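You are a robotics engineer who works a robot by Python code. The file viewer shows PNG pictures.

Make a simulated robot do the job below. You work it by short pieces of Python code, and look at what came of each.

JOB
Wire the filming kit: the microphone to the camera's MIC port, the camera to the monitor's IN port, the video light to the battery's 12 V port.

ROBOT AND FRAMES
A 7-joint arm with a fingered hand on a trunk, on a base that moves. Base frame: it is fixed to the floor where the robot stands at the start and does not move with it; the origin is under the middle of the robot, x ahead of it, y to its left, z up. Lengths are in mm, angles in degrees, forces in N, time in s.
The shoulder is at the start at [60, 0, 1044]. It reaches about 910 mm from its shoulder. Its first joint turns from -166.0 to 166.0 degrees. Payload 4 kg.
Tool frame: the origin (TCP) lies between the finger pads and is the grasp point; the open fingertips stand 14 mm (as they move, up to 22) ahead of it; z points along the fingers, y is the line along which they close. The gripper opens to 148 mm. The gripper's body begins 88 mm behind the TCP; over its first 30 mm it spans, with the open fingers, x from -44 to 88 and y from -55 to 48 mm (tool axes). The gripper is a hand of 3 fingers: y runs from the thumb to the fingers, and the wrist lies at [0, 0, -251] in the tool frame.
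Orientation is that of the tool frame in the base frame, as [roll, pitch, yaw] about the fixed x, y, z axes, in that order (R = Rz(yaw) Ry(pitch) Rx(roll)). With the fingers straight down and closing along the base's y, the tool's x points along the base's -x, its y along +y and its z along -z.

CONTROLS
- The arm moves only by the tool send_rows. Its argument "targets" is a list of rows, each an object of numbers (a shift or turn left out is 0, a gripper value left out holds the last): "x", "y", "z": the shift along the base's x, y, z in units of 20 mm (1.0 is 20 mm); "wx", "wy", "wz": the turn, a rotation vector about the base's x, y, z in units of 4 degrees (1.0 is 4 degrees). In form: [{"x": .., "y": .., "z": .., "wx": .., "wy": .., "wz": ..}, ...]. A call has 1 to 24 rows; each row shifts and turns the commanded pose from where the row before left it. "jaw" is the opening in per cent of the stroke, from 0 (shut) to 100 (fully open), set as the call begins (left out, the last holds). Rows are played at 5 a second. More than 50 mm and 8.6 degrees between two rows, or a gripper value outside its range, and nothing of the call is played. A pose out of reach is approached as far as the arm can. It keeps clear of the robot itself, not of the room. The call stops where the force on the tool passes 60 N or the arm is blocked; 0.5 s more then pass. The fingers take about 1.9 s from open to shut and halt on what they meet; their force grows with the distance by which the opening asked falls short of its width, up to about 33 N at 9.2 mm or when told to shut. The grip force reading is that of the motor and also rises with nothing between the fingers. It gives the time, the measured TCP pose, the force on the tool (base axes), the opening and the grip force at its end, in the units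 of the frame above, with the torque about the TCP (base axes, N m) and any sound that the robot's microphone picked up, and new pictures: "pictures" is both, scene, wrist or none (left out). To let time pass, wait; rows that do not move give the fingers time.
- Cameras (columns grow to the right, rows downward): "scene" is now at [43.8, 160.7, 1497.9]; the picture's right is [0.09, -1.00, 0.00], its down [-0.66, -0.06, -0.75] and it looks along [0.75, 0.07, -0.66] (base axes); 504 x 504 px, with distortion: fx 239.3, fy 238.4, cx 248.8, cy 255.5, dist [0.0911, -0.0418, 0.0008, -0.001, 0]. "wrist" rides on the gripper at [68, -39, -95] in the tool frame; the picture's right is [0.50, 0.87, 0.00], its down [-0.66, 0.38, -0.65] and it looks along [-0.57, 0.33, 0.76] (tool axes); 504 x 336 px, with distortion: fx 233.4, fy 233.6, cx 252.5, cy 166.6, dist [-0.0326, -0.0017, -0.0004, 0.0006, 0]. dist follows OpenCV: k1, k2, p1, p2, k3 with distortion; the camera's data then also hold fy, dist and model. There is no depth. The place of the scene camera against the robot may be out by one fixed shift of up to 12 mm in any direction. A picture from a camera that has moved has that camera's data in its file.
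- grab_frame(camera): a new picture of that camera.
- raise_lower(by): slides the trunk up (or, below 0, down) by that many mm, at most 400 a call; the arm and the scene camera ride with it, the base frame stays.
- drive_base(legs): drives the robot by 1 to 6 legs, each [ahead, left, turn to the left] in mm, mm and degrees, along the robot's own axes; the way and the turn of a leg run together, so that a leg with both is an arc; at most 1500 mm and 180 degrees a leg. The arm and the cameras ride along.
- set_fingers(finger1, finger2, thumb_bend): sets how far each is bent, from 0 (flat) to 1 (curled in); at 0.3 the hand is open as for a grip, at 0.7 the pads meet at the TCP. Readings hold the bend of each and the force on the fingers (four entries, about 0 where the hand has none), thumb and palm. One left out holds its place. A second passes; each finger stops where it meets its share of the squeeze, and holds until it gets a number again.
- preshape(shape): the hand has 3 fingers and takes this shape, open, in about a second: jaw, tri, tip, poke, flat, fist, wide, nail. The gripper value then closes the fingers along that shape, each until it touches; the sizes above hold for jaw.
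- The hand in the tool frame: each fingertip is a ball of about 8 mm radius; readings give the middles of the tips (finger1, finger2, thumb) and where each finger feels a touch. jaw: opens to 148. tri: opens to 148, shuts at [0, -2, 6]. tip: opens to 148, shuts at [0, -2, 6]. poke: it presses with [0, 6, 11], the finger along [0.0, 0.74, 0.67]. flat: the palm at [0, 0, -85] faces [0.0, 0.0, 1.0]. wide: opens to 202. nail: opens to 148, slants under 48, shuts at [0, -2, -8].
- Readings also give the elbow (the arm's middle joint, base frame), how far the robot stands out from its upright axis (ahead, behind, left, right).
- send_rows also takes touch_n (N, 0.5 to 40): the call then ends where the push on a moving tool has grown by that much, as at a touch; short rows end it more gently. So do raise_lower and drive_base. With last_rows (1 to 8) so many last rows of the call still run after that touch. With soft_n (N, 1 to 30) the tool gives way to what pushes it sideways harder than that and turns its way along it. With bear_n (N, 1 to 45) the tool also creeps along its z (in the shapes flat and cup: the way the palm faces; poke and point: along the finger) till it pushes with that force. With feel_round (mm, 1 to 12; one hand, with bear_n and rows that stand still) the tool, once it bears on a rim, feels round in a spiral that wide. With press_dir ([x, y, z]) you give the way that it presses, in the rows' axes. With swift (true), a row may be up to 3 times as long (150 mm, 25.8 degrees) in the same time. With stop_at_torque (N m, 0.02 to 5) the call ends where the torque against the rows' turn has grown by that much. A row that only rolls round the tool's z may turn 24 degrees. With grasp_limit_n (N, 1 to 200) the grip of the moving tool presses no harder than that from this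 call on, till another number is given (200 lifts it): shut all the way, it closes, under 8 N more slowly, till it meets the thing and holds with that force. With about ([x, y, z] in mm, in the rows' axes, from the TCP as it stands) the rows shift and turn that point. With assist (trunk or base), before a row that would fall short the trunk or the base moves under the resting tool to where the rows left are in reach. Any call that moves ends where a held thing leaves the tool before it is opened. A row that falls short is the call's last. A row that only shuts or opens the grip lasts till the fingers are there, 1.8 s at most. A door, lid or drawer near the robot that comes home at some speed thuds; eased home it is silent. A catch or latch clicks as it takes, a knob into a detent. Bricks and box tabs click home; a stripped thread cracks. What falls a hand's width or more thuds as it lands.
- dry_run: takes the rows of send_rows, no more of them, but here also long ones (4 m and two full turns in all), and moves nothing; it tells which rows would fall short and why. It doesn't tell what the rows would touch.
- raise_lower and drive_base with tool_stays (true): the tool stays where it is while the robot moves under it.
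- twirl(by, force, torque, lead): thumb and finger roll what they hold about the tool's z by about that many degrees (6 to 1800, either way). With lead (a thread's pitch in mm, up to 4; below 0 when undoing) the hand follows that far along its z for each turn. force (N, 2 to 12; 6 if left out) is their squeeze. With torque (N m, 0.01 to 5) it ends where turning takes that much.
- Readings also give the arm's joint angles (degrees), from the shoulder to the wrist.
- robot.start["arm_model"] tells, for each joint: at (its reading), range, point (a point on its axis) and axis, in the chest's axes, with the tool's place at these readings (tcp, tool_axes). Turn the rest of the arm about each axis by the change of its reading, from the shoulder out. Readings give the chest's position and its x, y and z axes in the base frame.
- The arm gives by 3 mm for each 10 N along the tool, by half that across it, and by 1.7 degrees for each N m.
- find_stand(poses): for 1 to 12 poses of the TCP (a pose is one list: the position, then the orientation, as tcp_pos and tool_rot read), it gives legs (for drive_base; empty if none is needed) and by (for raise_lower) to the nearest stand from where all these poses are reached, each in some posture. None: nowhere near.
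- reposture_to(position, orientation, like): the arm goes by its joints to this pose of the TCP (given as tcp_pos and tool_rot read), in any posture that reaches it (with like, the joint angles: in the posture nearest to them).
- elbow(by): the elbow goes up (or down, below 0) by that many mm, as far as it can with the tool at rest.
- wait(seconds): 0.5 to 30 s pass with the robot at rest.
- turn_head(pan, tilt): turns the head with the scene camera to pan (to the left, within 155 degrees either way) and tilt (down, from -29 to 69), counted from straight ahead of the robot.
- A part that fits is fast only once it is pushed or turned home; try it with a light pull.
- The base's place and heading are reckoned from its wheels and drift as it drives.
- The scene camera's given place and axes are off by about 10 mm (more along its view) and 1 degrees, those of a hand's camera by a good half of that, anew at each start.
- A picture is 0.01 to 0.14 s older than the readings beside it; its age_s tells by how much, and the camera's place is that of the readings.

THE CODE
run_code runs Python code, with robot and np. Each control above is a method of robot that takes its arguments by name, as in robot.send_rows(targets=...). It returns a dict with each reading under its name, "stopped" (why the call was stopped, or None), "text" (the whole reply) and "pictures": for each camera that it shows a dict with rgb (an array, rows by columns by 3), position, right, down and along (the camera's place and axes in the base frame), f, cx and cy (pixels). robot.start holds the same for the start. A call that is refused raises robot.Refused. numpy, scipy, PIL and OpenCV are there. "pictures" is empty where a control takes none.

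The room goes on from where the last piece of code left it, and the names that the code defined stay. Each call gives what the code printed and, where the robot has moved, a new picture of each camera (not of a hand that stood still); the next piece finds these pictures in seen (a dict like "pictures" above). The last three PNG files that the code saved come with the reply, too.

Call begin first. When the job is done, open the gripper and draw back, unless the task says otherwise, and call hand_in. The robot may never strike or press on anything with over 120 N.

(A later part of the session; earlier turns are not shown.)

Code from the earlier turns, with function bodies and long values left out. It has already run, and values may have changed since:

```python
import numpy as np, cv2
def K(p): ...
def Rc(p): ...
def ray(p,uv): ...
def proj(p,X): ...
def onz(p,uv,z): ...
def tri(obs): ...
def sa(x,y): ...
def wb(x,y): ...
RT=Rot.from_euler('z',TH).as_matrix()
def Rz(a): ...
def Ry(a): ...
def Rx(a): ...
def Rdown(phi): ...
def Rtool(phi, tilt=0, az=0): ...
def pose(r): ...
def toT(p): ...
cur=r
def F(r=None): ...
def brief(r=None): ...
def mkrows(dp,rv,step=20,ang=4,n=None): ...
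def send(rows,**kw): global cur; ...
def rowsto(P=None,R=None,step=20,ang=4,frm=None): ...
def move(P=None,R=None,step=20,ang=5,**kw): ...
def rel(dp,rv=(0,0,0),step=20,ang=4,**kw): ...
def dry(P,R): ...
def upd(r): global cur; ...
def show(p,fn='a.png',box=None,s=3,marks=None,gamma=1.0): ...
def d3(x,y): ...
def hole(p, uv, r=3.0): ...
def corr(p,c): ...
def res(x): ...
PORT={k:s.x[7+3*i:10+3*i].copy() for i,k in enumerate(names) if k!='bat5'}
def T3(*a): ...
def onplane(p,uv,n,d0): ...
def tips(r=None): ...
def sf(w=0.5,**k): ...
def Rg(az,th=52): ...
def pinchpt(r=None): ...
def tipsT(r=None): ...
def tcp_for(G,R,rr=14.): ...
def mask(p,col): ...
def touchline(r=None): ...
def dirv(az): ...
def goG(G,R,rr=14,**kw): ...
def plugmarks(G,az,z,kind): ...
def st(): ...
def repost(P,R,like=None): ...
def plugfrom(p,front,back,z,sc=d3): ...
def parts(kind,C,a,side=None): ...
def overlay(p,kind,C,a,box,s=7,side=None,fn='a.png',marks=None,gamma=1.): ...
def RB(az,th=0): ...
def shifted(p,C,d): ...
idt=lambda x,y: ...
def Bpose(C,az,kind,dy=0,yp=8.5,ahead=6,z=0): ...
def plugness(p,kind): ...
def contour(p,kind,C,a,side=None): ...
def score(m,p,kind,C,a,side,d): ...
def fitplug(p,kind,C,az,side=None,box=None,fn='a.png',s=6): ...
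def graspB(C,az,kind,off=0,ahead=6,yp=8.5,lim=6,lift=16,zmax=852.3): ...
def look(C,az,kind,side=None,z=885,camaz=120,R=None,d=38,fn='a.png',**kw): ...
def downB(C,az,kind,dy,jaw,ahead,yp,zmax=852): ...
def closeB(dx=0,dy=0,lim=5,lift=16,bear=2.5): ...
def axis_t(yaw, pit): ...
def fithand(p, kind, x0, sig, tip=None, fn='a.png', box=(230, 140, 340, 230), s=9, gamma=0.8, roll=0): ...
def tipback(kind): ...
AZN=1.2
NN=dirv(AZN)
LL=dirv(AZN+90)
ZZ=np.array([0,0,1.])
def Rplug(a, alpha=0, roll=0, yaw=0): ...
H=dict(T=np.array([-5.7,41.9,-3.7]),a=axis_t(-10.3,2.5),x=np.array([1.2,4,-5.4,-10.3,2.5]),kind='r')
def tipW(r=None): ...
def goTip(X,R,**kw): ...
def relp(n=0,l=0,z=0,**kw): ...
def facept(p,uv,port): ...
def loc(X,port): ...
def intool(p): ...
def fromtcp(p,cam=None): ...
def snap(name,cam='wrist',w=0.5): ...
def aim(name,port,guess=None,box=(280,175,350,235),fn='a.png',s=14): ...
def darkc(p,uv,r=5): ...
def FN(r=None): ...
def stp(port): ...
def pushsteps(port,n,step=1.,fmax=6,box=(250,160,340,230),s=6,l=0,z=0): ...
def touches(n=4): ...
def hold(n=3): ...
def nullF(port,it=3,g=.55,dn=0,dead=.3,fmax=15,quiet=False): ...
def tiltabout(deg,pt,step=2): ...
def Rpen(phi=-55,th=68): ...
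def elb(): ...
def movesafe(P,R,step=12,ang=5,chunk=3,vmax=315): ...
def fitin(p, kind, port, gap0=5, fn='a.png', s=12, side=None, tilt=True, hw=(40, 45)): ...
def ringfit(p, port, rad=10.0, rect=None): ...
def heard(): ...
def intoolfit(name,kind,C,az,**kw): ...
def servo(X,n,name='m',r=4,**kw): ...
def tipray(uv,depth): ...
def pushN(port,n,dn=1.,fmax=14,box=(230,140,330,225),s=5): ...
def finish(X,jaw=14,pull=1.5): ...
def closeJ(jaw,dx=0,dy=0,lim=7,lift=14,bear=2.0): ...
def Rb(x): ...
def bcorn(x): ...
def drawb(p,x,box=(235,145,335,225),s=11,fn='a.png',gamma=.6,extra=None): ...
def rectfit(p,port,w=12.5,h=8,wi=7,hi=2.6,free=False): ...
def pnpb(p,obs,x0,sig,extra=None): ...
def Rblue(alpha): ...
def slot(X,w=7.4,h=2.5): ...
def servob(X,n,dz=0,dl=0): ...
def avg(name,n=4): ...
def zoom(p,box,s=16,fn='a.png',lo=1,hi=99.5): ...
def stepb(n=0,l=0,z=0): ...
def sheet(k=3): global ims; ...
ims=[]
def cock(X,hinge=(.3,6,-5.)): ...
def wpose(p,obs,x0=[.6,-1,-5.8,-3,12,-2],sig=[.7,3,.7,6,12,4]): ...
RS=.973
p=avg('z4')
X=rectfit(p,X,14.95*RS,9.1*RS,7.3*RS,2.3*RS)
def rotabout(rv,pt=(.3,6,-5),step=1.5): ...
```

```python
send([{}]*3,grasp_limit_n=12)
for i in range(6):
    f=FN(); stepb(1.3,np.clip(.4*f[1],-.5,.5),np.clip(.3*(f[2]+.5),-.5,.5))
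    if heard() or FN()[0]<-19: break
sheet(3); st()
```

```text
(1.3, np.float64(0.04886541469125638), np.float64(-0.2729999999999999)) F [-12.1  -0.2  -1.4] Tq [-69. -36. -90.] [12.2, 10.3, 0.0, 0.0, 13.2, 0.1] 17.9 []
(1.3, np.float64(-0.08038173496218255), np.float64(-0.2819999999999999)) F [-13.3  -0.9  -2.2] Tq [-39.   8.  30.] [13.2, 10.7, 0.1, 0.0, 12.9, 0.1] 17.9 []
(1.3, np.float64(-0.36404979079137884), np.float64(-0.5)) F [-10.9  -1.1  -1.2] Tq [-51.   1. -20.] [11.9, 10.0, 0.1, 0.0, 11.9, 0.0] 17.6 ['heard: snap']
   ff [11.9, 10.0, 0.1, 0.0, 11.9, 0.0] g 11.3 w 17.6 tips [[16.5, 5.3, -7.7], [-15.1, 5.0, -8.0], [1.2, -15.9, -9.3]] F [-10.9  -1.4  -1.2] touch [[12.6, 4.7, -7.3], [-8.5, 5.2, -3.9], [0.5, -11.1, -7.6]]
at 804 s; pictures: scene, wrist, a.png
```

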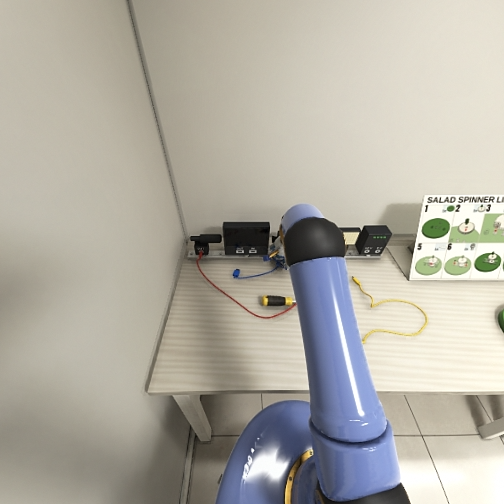

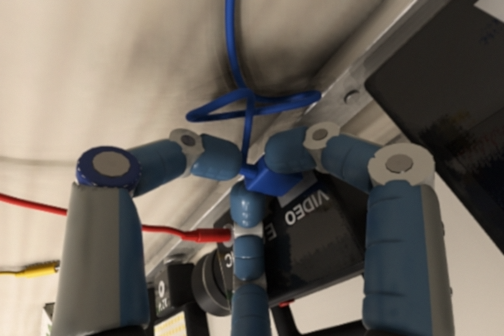

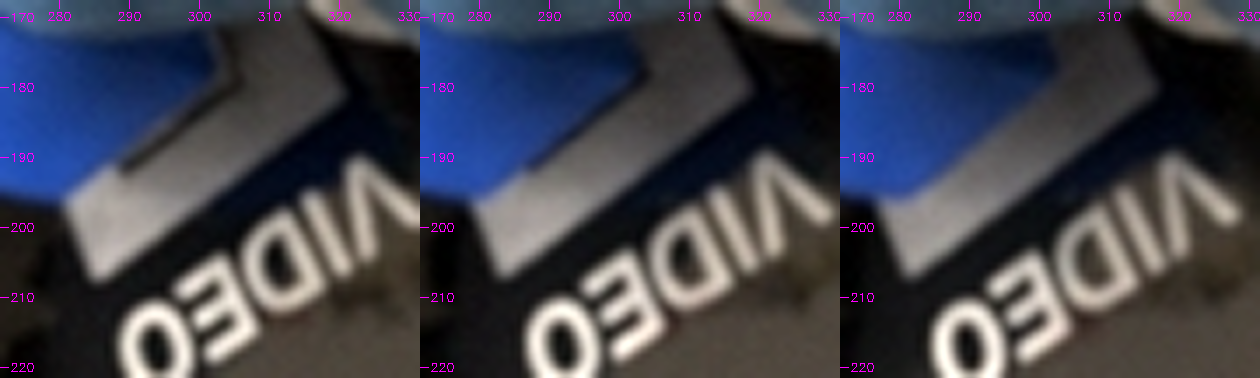

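```python
finish(X,jaw=22)
R=pose(cur)[1]; rel(-R[:,2]*30-NN*6,step=4,touch_n=2); brief()
move([825,60,930],RB(1.2,8),step=8,ang=4,touch_n=2); brief()
p=snap('done3'); show(p,'b.png',None,2,gamma=.8); c=proj(p,X)[0].astype(int); zoom(p,(c[0]-55,c[1]-45,c[0]+35,c[1]+35),11)
show(snap('sc','scene',0),'c.png',(140,200,460,400),4)
```

```text
tip [11.6 -0.9  3.4] F(n,l,z) [-12.7   0.1  -1. ] ff [12.0, 9.7, 0.1, 0.0, 13.4, 0.0] w 17.6 stop  []
  tip [11.4 -0.8  3.2] F(n,l,z) [-8.4  0.4  0.6] ff [12.0, 10.3, 0.0, 0.2, 11.5, 0.1] w 17.5 stop  []
  tip [ 8.3 -0.2  3.6] F(n,l,z) [-4.6 -0.4  0.1] ff [11.5, 9.4, 0.0, 0.0, 7.8, 0.1] w 17.5 stop  []
  tip [ 7.6 -0.2  4.1] F(n,l,z) [-0.3 -0.3  0.8] ff [9.3, 7.3, 0.1, 0.1, 3.7, 0.0] w 16.3 stop  []
  tip [ 7.1 -0.3  4. ] F(n,l,z) [1.7 0.  1. ] ff [8.6, 7.2, 0.1, 0.0, 2.0, 0.1] w 16.4 stop  []
  tip [ 7.1 -0.2  4.3] F(n,l,z) [ 0.4 -0.4 -0.4] ff [8.8, 6.8, 0.0, 0.0, 2.5, 0.0] w 16.3 stop  []
t813 stop: None P [861.7  11.1 891. ] z [0.38, -0.03, -0.93] F [-0.5  0.  -0.2] w 33.3 g 0.1 ff [0.1, 0.7, 0.0, 0.0, 0.1, 0.0] J [-11, 49, -15, 80, 16, 32, -14] 
   ff [0.1, 0.7, 0.0, 0.0, 0.1, 0.0] g 0.1 w 33.3 tips [[20.4, 12.8, -7.8], [-20.6, 12.1, -8.7], [0.1, -24.6, -8.1]] F [-0.5  0.  -0.2] touch [None, [-39.9, 31.5, -11.6], None]
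t815 stop: None P [845.1  13.  917.3] z [0.38, -0.03, -0.93] F [-0.8  0.3 -0.9] w 33.3 g 0.1 ff [0.0, 0.0, 0.1, 0.0, 0.1, 0.0] J [-12, 44, -16, 84, 15, 32, -14] 
t817 stop: None P [825.2  59.8 929.6] z [0.14, -0.0, -0.99] F [0.7 0.5 0.2] w 33.3 g 0.1 ff [0.1, 0.0, 0.0, 0.1, 0.0, 0.0] J [-16, 49, -17, 69, 14, 56, -3]
at 818 s; pictures: scene, wrist, b.png, a.png, c.png
```

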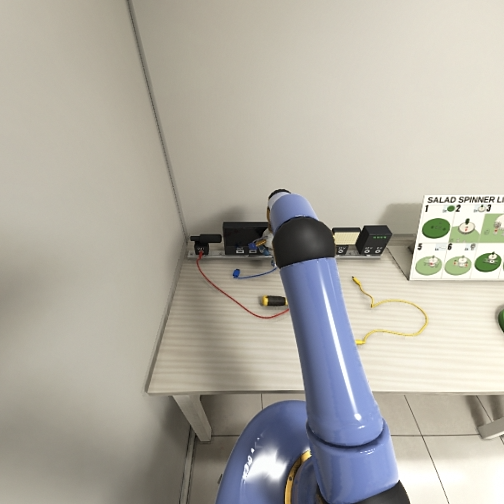

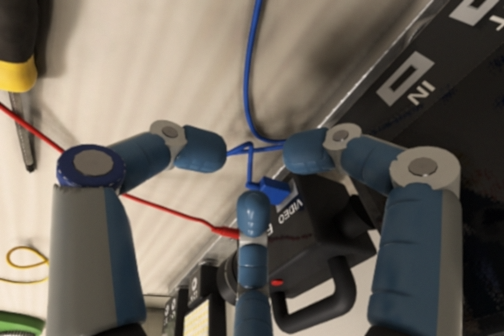

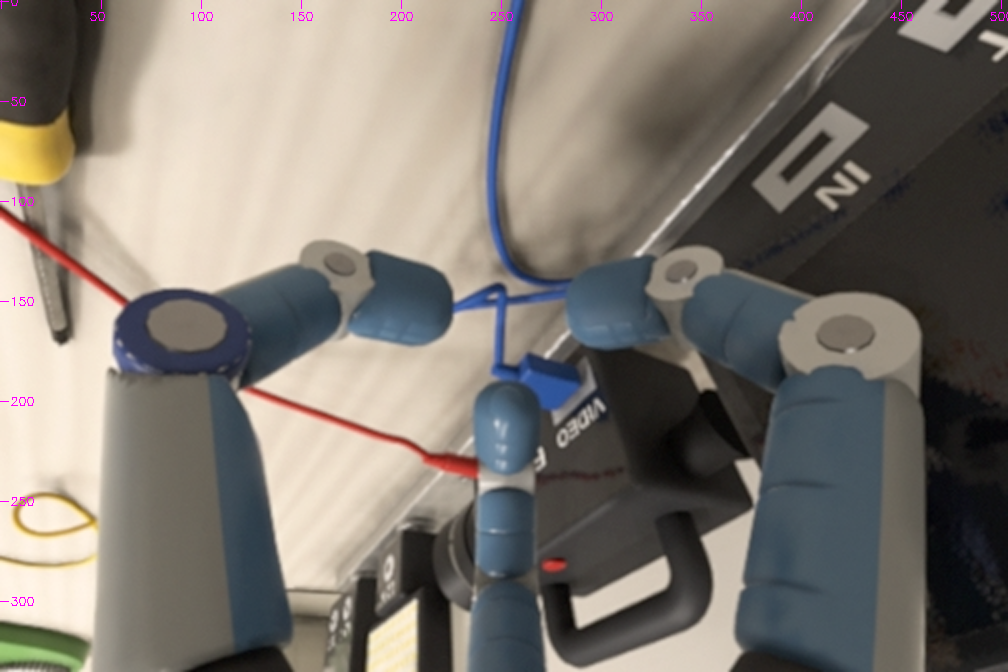

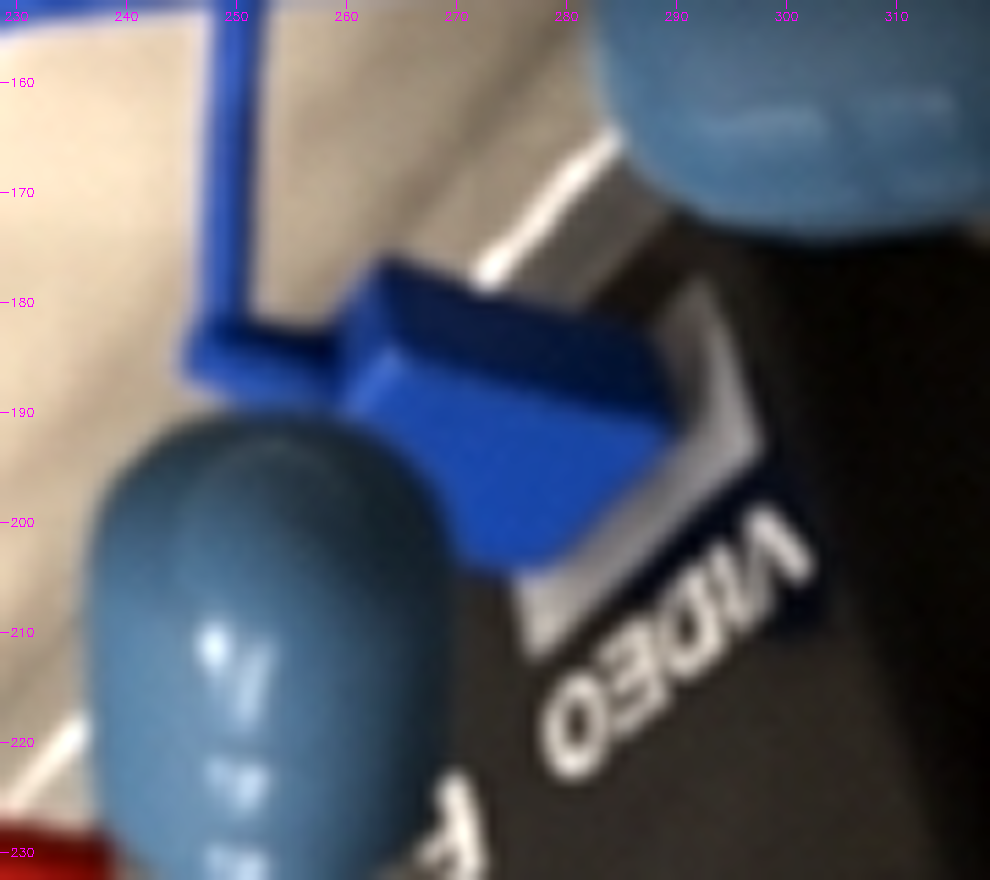

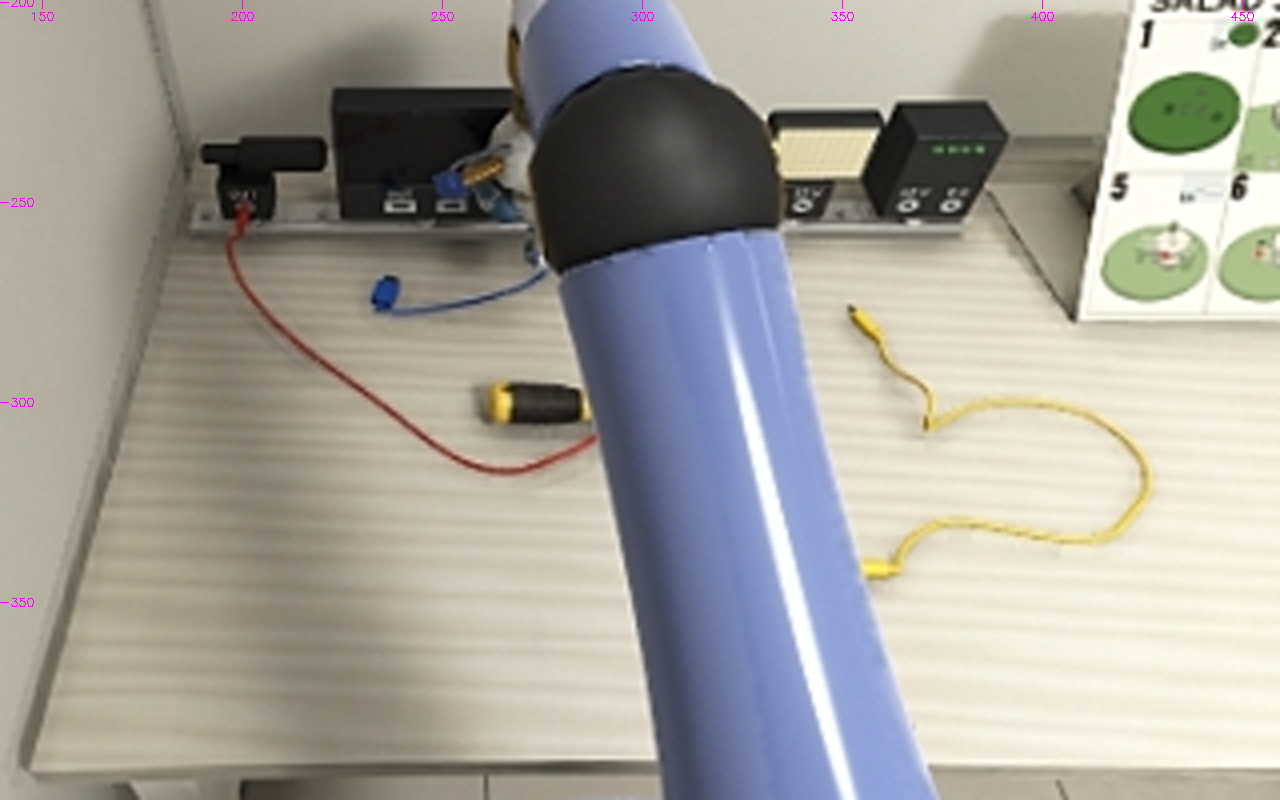

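```python
send(rowsto([805,150,925],RB(-10),12,5),jaw=21)
Cb,azb=look(np.array([805,188,855.]),-10,'b',z=905,d=25); show('look','b.png',None,2,gamma=.8); st(); print(elb())
```

```text
fit [810.3 194.3 855. ] az -16.7 score 123 moved [5.3 6.3 0. ]
   ff [0.0, 0.1, 0.1, 0.0, 0.0, 0.0] g 0.2 w 30.8 tips [[20.1, 12.1, -8.3], [-20.7, 12.0, -8.9], [0.5, -23.8, -8.0]] F [-0.2 -0.2  0.1] touch None
[ 501.7  110.8 1233.6]
at 821 s; pictures: scene, wrist, a.png, b.png
```

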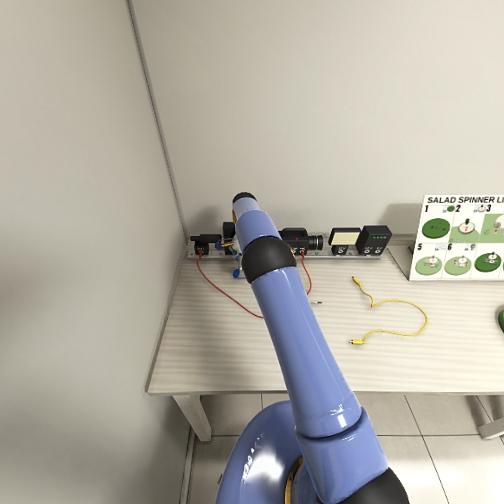

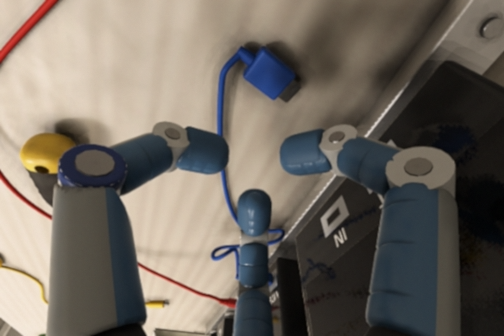

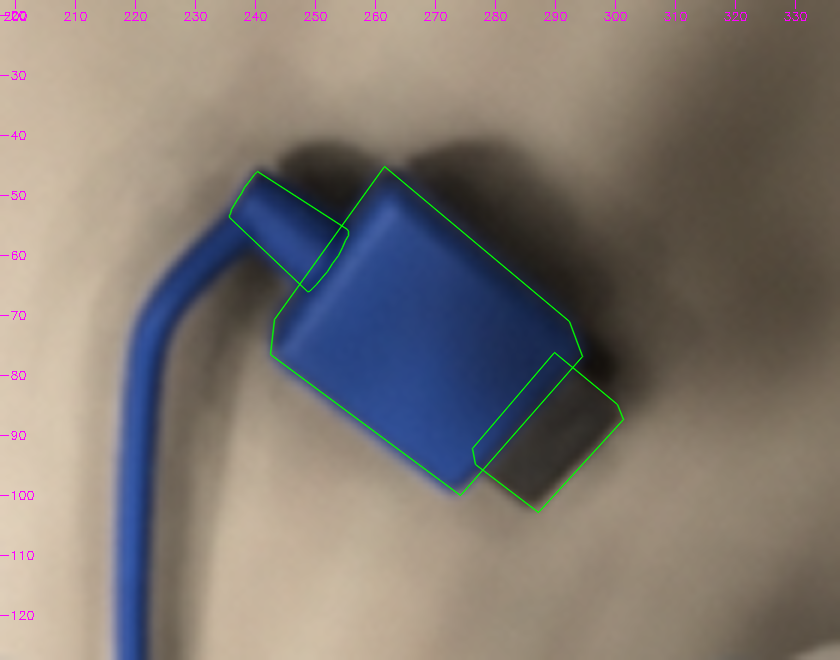

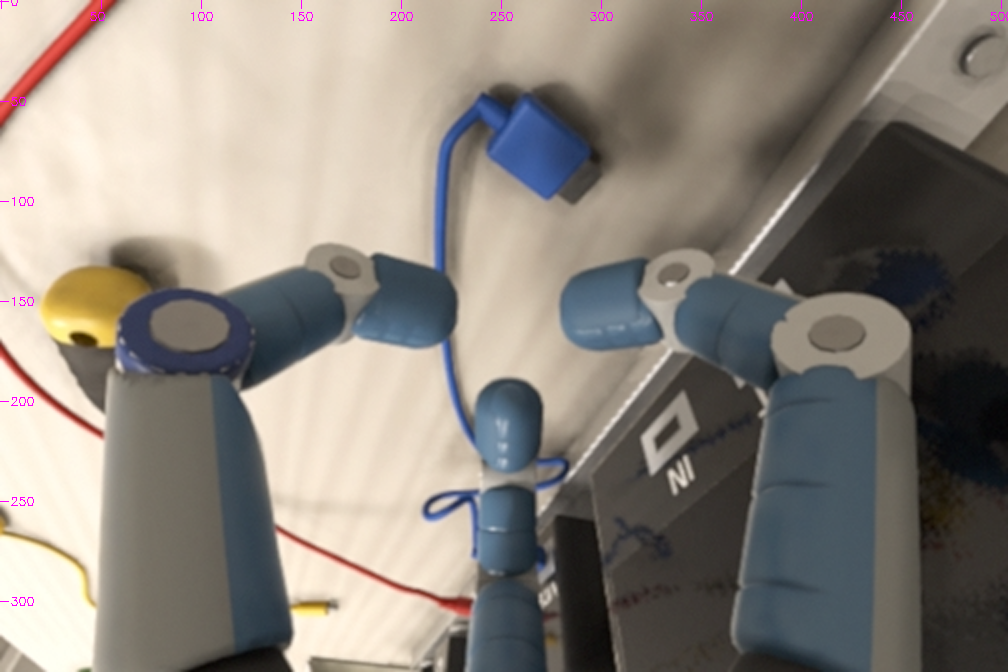

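```python
ok=downB(Cb,azb,'b',0,21,4.5,8.7); print(ok)
_=intoolfit('g1','b',Cb,azb,fn='b.png')
```

```text
STOPPED stopped in row 12: the force on the tool changed by as much as was asked; the commanded pose now lies on the row's line, as far along as the tool got
t827 stop: stopped in row 12: the force on the tool changed by as much as was asked; the commanded pose now lies on the row's line, as far along as the tool got P [795.7 199.4 848.9] z [-0.01, 0.0, -1.0] F [ 0.3 -0.3  1.5] w 31.2 g 0.1 ff [1.2, 0.1, 0.1, 0.0, 0.2, 0.0] J [-28, 63, -20, 57, 20, 64, 26] 
   ff [1.2, 0.1, 0.1, 0.0, 0.2, 0.0] g 0.1 w 31.2 tips [[20.7, 11.1, -8.1], [-20.7, 12.0, -8.9], [0.5, -23.8, -8.0]] F [ 0.3 -0.3  1.5] touch [[16.4, 11.1, -1.2], None, None]
True
fit [810.6 195.6 855. ] az -17.6 score 93 moved [0.3 1.3 0. ]
rear in tool [ 0.8  3.1 -6. ] yaw -0.9
at 827 s; pictures: scene, wrist, a.png, b.png
```

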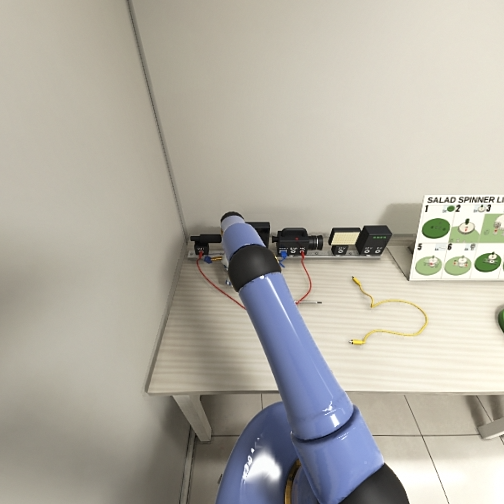

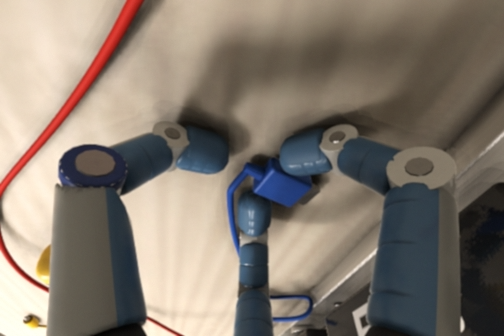

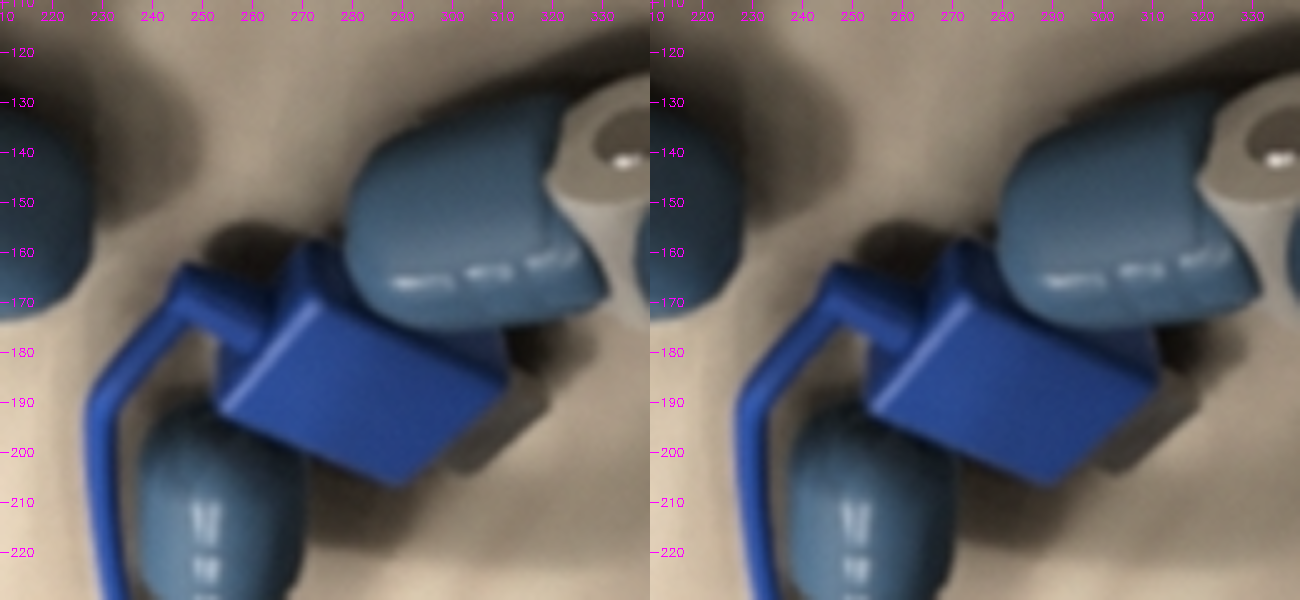

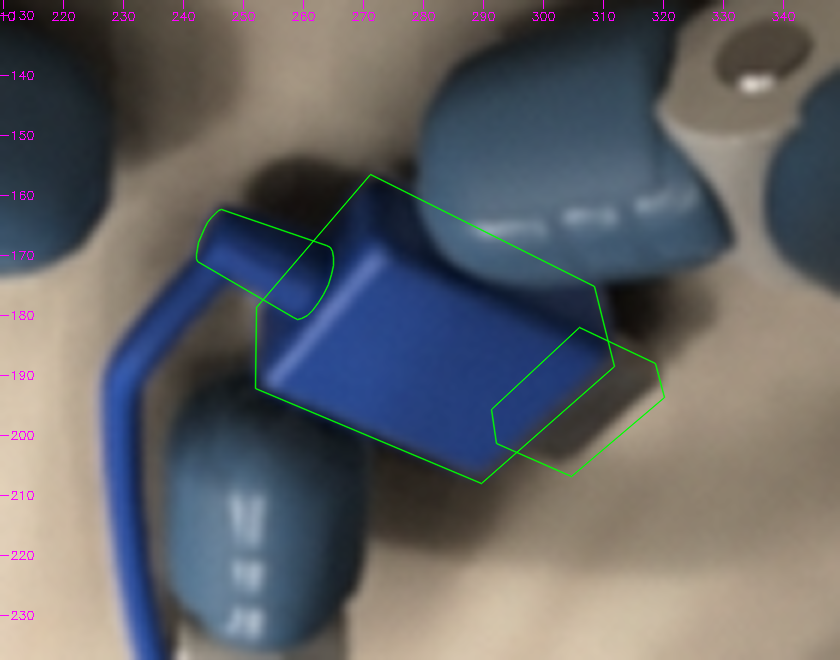

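```python
closeJ(10,dx=.6,dy=.6)
p=avg('h2'); zoom(p,(230,145,335,225),12,lo=.5,hi=99.9,fn='b.png')
```

```text
t830 stop: None P [796.7 200.1 849. ] z [-0.0, -0.0, -1.0] F [ 0.3 -0.4  1.8] w 21.8 g 7.4 ff [6.7, 6.7, 0.0, 0.0, 2.0, 0.1] J [-28, 63, -20, 57, 20, 64, 26] 
   ff [6.7, 6.7, 0.0, 0.0, 2.0, 0.1] g 7.4 w 21.8 tips [[17.8, 7.1, -9.4], [-16.5, 8.6, -8.9], [0.5, -17.1, -9.6]] F [ 0.3 -0.4  1.8] touch [[11.7, 8.5, -3.1], [-10.8, 8.3, -2.8], [0.3, -9.8, -8.8]]
   ff [6.1, 6.2, 0.0, 0.0, 2.2, 0.0] g 7.2 w 21.6 tips [[16.4, 8.6, -7.7], [-16.8, 8.2, -8.6], [-0.4, -16.7, -9.9]] F [-0.9 -0.1  0.4] touch [[10.4, 9.5, -3.5], [-10.9, 8.6, -3.1], [-0.6, -10.2, -9.6]]
   ff [5.9, 6.1, 0.0, 0.0, 2.2, 0.1] g 7.0 w 21.6 tips [[16.4, 8.6, -7.7], [-16.8, 8.2, -8.6], [-0.4, -16.7, -9.9]] F [ 0.   0.1 -0.5] touch [[9.9, 9.1, -2.5], [-11.3, 9.0, -2.9], [0.4, -9.6, -10.5]]
at 832 s; pictures: scene, wrist, a.png, b.png
```

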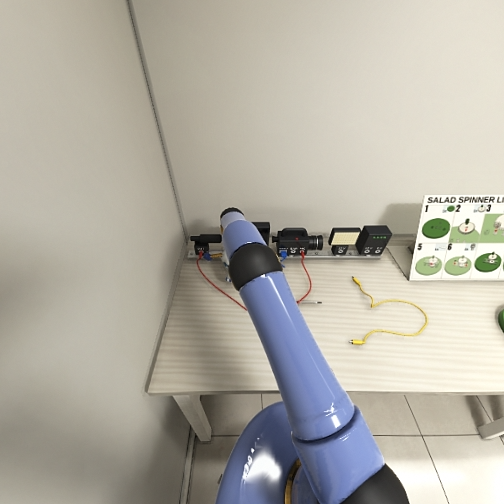

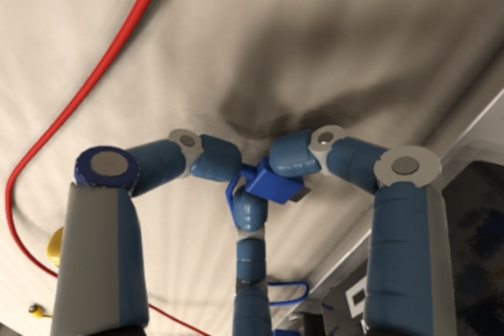

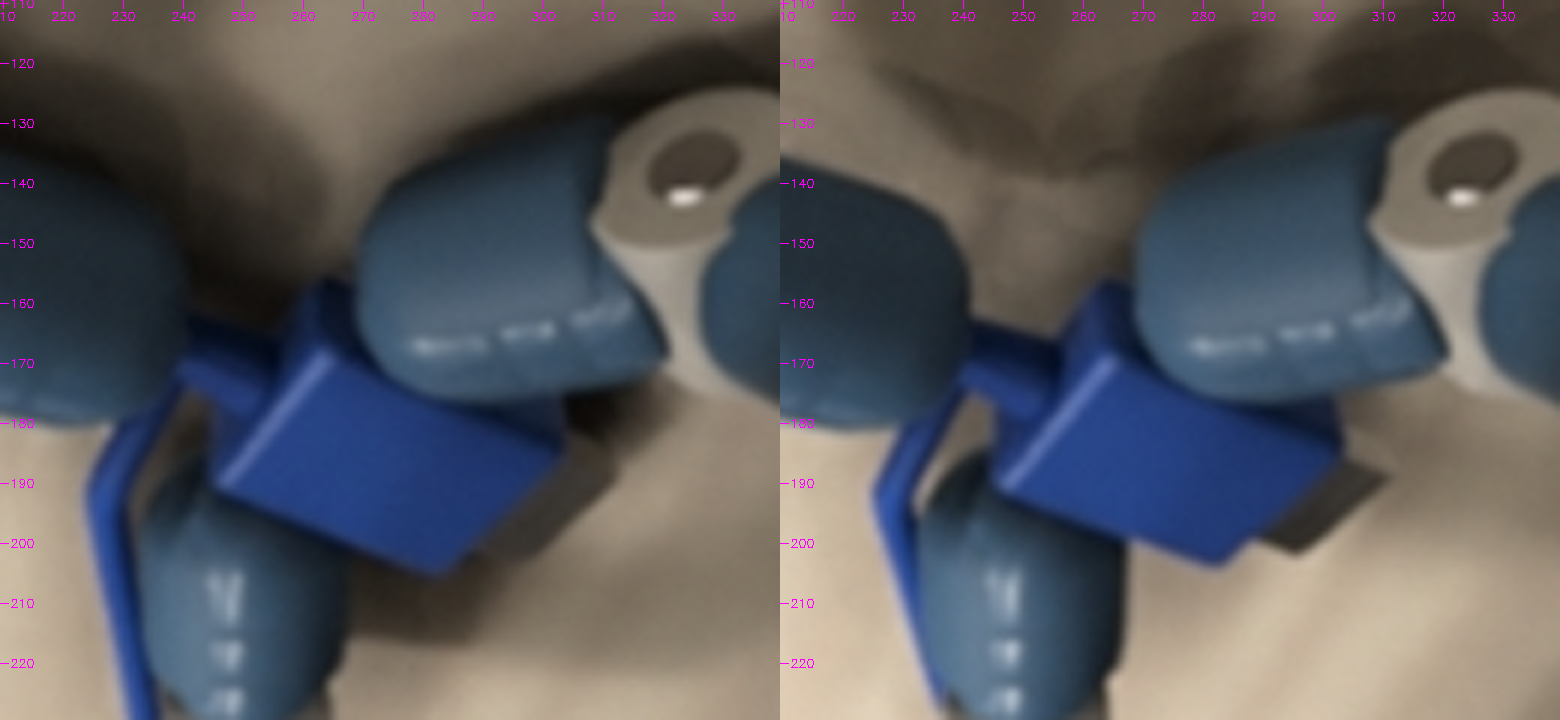

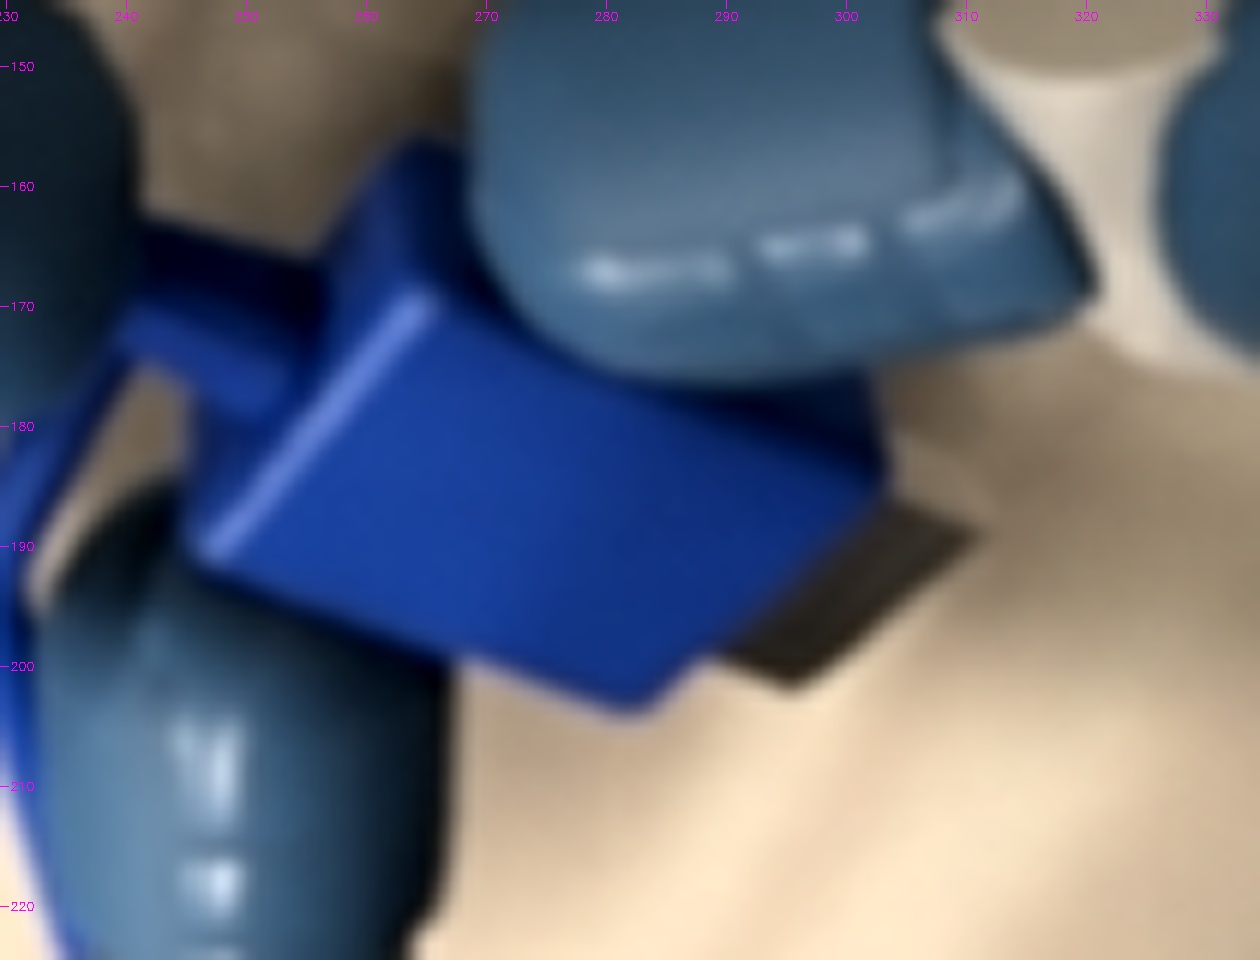

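```python
OBS=dict(rlt=(265.7,167.8),rrt=(245.5,191.3),frt=(282,204.8),flt=(304.3,184.3),rlb=(264.3,154.8),slt=(312,189),srt=(295.8,202.4))
xb=pnpb(p,OBS,[-.3,0,-5,0,0,0],[1,3,1,5,4,4],extra=lambda c:np.array([c['frb'][2]-.5,c['flb'][2]-.5])/.9)
H.update(T=bcorn(xb)['tip'],a=Rb(xb)[:,0],x=xb,kind='b')
port=PORT['IN']-NN*3+np.array([0,1,1.])
R=Rblue(7.5); print('lean',np.degrees(np.arcsin(R[:,2]@NN)))
rel([0,0,22],step=5)
goTip(port-NN*20,R,step=6,ang=3,touch_n=2.5); hold(3); brief(); st()
p=snap('i1',w=0); X=rectfit(p,port,14.95*RS,9.1*RS,7.3*RS,2.3*RS); print(loc(tipW(),X))
drawb(p,H['x'],box=(240,150,360,235),s=10,extra=[slot(X),slot(X,14.95*RS,9.1*RS)]); show(p,'b.png',None,2,gamma=.8)
```

```text
x [-0.1 -0.6 -6.  -3.1  5.1 -1.8] res [ 0.4  0.1 -0.1 -0.3  0.3 -0.1 -0.1  0.5 -0.7 -0.3 -0.3  0.2  0.5  0.1
  0.1 -0.1 -0.5 -0.3  0.6 -0.2  0.2  0.5] tip [-1.9 32.8 -3. ]
lean 12.601209557954634
t837 stop: None P [833.1 132.3 886.9] z [0.22, 0.04, -0.98] F [-0.2  0.1 -0.1] w 21.6 g 7.4 ff [6.0, 6.2, 0.1, 0.0, 2.1, 0.0] J [-21, 52, -15, 72, 16, 45, -1] 
   ff [6.0, 6.2, 0.1, 0.0, 2.1, 0.0] g 7.4 w 21.6 tips [[16.0, 8.7, -8.7], [-16.8, 8.2, -8.6], [-0.4, -16.7, -9.9]] F [-0.2  0.1 -0.1] touch [[9.7, 9.1, -3.5], [-11.0, 9.3, -2.5], [0.5, -9.3, -9.3]]
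rect [885.4 131.7 898.1] [-1.043, 0.992] q 0.60
[-20.9   1.2  -1.1]
at 837 s; pictures: scene, wrist, a.png, b.png
```

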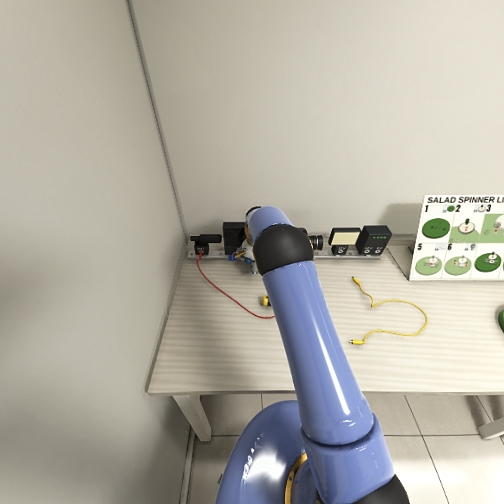

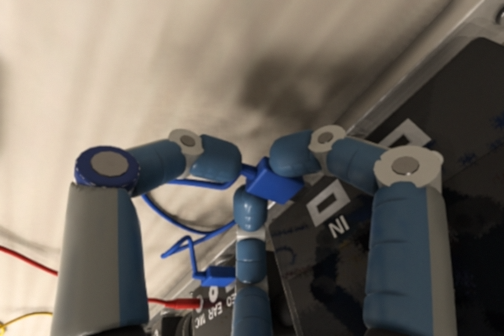

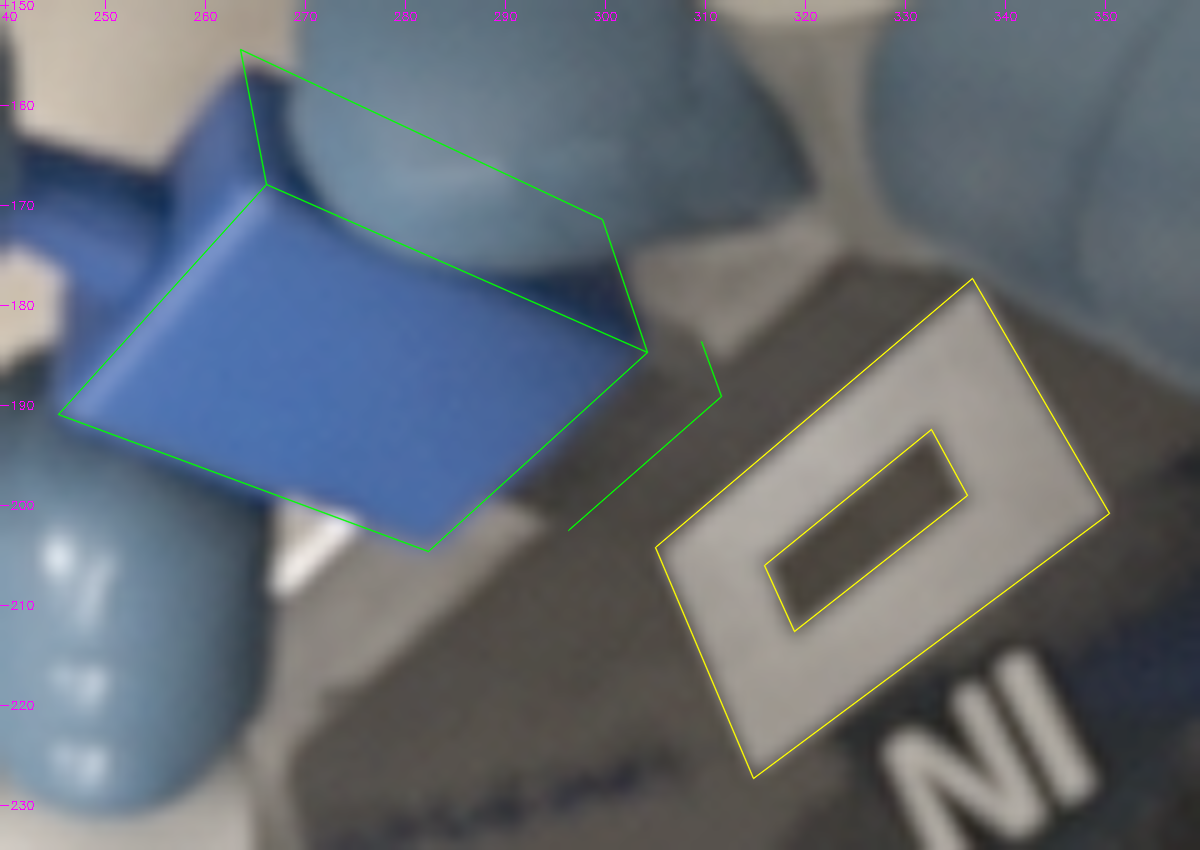

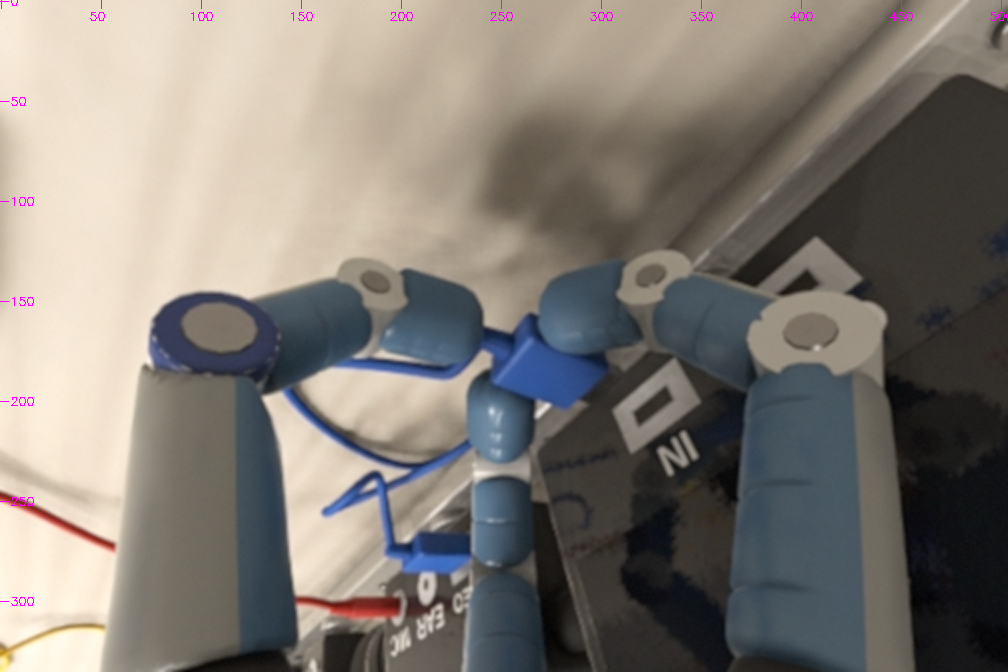

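```python
def servob(X,n,dz=0,dl=0):
    d=loc(tipW(),X); send(mkrows(NN*(n-d[0])+LL*(dl-d[1])+ZZ*(dz-d[2]),[0,0,0],step=2)+[{}]*4)
    p=snap('vb',w=0); X2=rectfit(p,X,14.95*RS,9.1*RS,7.3*RS,2.3*RS); print('tip rel',loc(tipW(),X2),'F',FN(),cur['finger forces'],'Tq',np.round(RT.T@np.array(cur['ft_torque'])*1000))
    ims.append(zoom(p,(272,168,332,222),7,fn=None)); return X2
ims=[]
for n in [-6,-2.5,-.5,1.2]:
    X=servob(X,n)
    if FN()[0]<-1.3: break
sheet(2); st()
```

```text
rect [885.4 132.  898.4] [0.575, 0.999] q 0.50
tip rel [-6.8  0.8  0.2] F [ 0.5 -0.1 -0.1] [6.0, 6.2, 0.0, 0.0, 2.1, 0.1] Tq [ 25. -26. -10.]
rect [885.4 131.9 901. ] [-1.066, 0.966] q 0.40
tip rel [-1.7 -0.5 -1.8] F [ 0.4  0.  -0.2] [6.0, 6.2, 0.0, 0.1, 2.0, 0.0] Tq [ 6. 29. 10.]
rect [885.4 132.6 898.9] [-1.282, 0.997] q 0.20
tip rel [-1.3  0.8  0.9] F [-0.1 -0.  -0.5] [6.0, 6.2, 0.1, 0.0, 2.0, 0.0] Tq [-22.  -6. -10.]
rect [885.4 131.5 898.6] [-0.231, 0.985] q 0.28
tip rel [ 0.2 -0.   0.1] F [-1.4  0.3 -0.2] [6.3, 6.1, 0.0, 0.0, 2.6, 0.1] Tq [34. 13. 10.]
   ff [6.3, 6.1, 0.0, 0.0, 2.6, 0.1] g 6.8 w 21.5 tips [[17.6, 6.4, -7.9], [-17.2, 6.9, -8.2], [-0.4, -16.7, -9.9]] F [-1.4  0.3 -0.2] touch [[9.7, 8.4, -3.1], [-10.7, 7.8, -3.0], [-0.1, -10.0, -10.2]]
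at 844 s; pictures: scene, wrist, a.png
```

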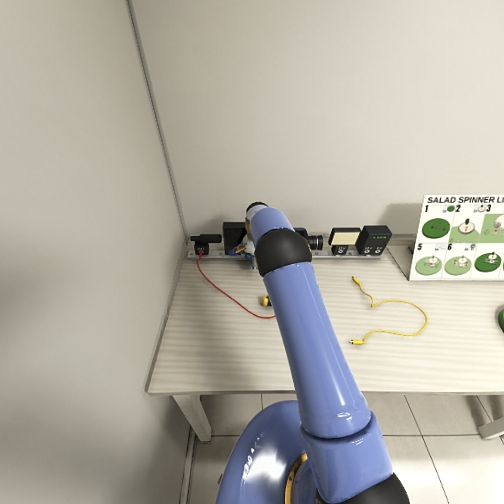

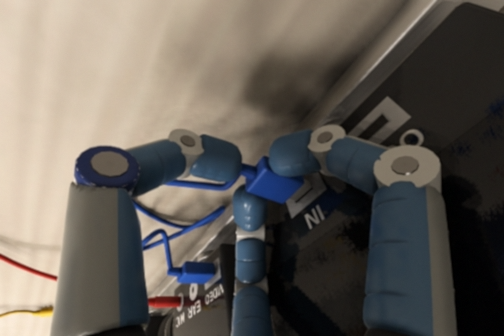

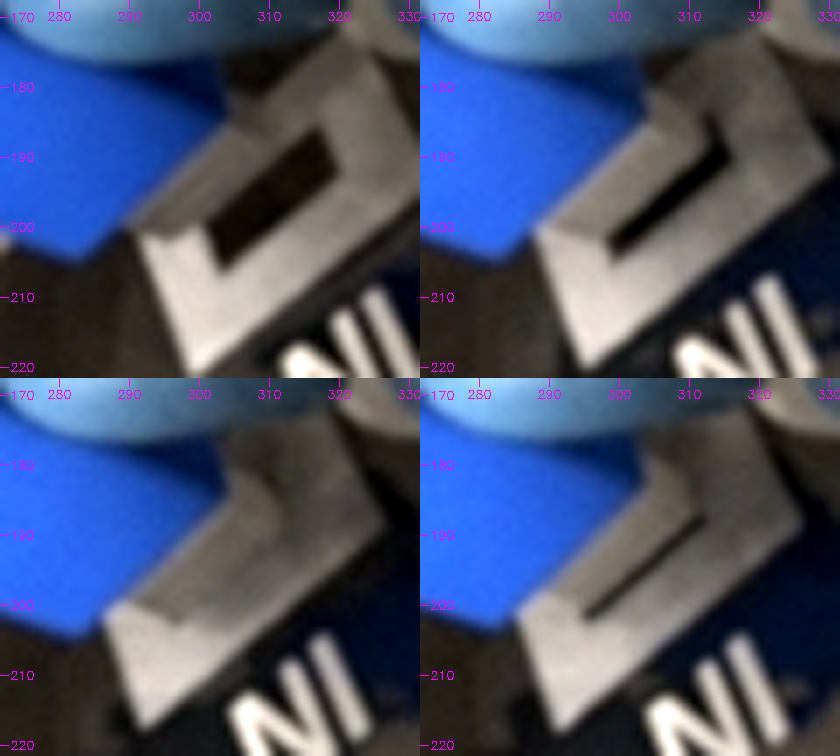

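```python
stepb(.9,-.5,0); stepb(1.0,0,0); stepb(.3,0,1.0); stepb(.3,0,1.0); sheet(2); st()
```

```text
(0.9, -0.5, 0) F [-2.4  0.5 -0.6] Tq [ 15. -24. -10.] [6.4, 5.9, 0.1, 0.0, 3.3, 0.0] 21.5 []
(1.0, 0, 0) F [-4.   0.3 -0.2] Tq [-32. -55. -10.] [6.4, 6.4, 0.0, 0.0, 3.5, 0.1] 21.5 []
(0.3, 0, 1.0) F [-4.4  0.2 -1.4] Tq [ 20.  -4. -10.] [6.0, 6.3, 0.0, 0.0, 4.2, 0.0] 21.5 []
(0.3, 0, 1.0) F [-4.9  0.1 -2.2] Tq [  4.  20. -40.] [5.6, 5.9, 0.0, 0.0, 4.3, 0.0] 21.5 []
   ff [5.6, 5.9, 0.0, 0.0, 4.3, 0.0] g 6.8 w 21.5 tips [[17.6, 6.4, -7.9], [-16.9, 6.0, -7.1], [0.2, -17.5, -9.8]] F [-4.9  0.  -2.2] touch [[9.4, 6.9, -2.6], [-10.6, 6.3, -3.3], [-0.3, -10.7, -9.4]]
at 847 s; pictures: scene, wrist, a.png
```

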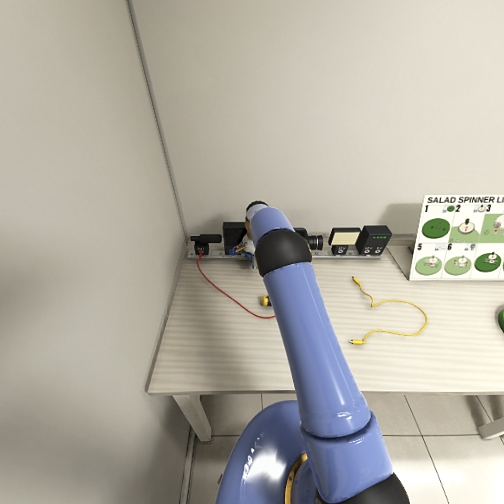

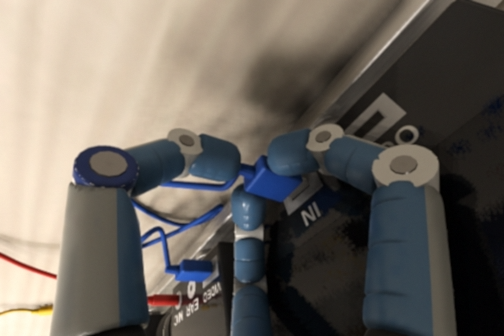

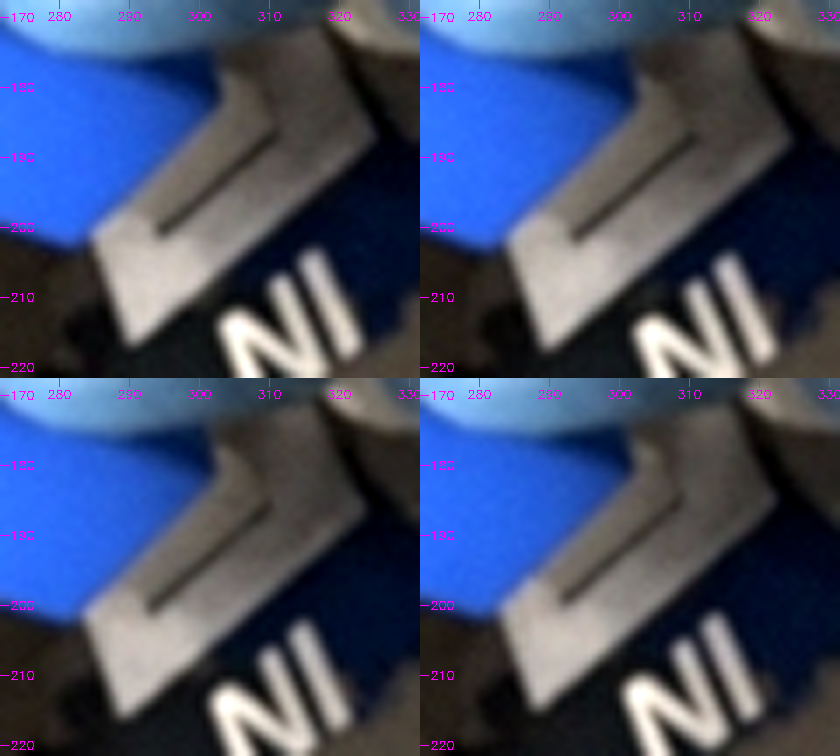

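```python
send([{}]*4,grasp_limit_n=3); st()
stepb(0,0,1.2); stepb(0,0,1.2)
rotabout(-LL*4.5,step=2); rotabout(-LL*4.5,step=2); sheet(2)
p=avg('z5'); zoom(p,(230,145,335,225),12,lo=.5,hi=99.9,fn='b.png'); st(); brief()
```

```text
ff [3.5, 4.4, 0.0, 0.1, 2.8, 0.1] g 3.0 w 20.8 tips [[17.6, 6.4, -7.9], [-16.9, 6.0, -7.1], [0.0, -17.7, -8.7]] F [-4.5 -0.4 -1.6] touch [[9.8, 6.9, -4.3], [-11.5, 7.0, -3.6], [0.0, -10.7, -9.5]]
(0, 0, 1.2) F [-4.9 -0.5 -1.9] Tq [ -4. -20. -30.] [3.2, 4.4, 0.0, 0.0, 2.5, 0.0] 20.9 []
(0, 0, 1.2) F [-5.2 -0.6 -2. ] Tq [  6. -22. -40.] [2.9, 4.4, 0.0, 0.1, 2.6, 0.0] 20.9 []
rot [ 0.1 -4.5 -0. ] F [-3.7 -0.4 -1.1] Tq [  4. -31. -20.] [3.1, 4.1, 0.0, 0.1, 2.4, 0.0] []
rot [ 0.1 -4.5 -0. ] F [-4.6 -0.5 -1.6] Tq [  1.  51. -30.] [3.2, 3.6, 0.0, 0.0, 3.2, 0.1] []
   ff [3.2, 3.6, 0.0, 0.0, 3.2, 0.1] g 3.0 w 21.0 tips [[16.8, 8.3, -8.0], [-16.8, 7.7, -7.3], [-0.1, -17.8, -8.6]] F [-4.6 -0.6 -1.6] touch [[11.3, 7.9, -5.5], [-10.0, 7.7, -4.7], [0.4, -12.1, -7.8]]
t853 stop: None P [857.  131.5 892.5] z [0.37, 0.04, -0.93] F [-4.6 -0.6 -1.6] w 21.0 g 3.0 ff [3.2, 3.6, 0.0, 0.0, 3.2, 0.1] J [-22, 50, -15, 76, 16, 34, -2]
at 853 s; pictures: scene, wrist, a.png, b.png
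```

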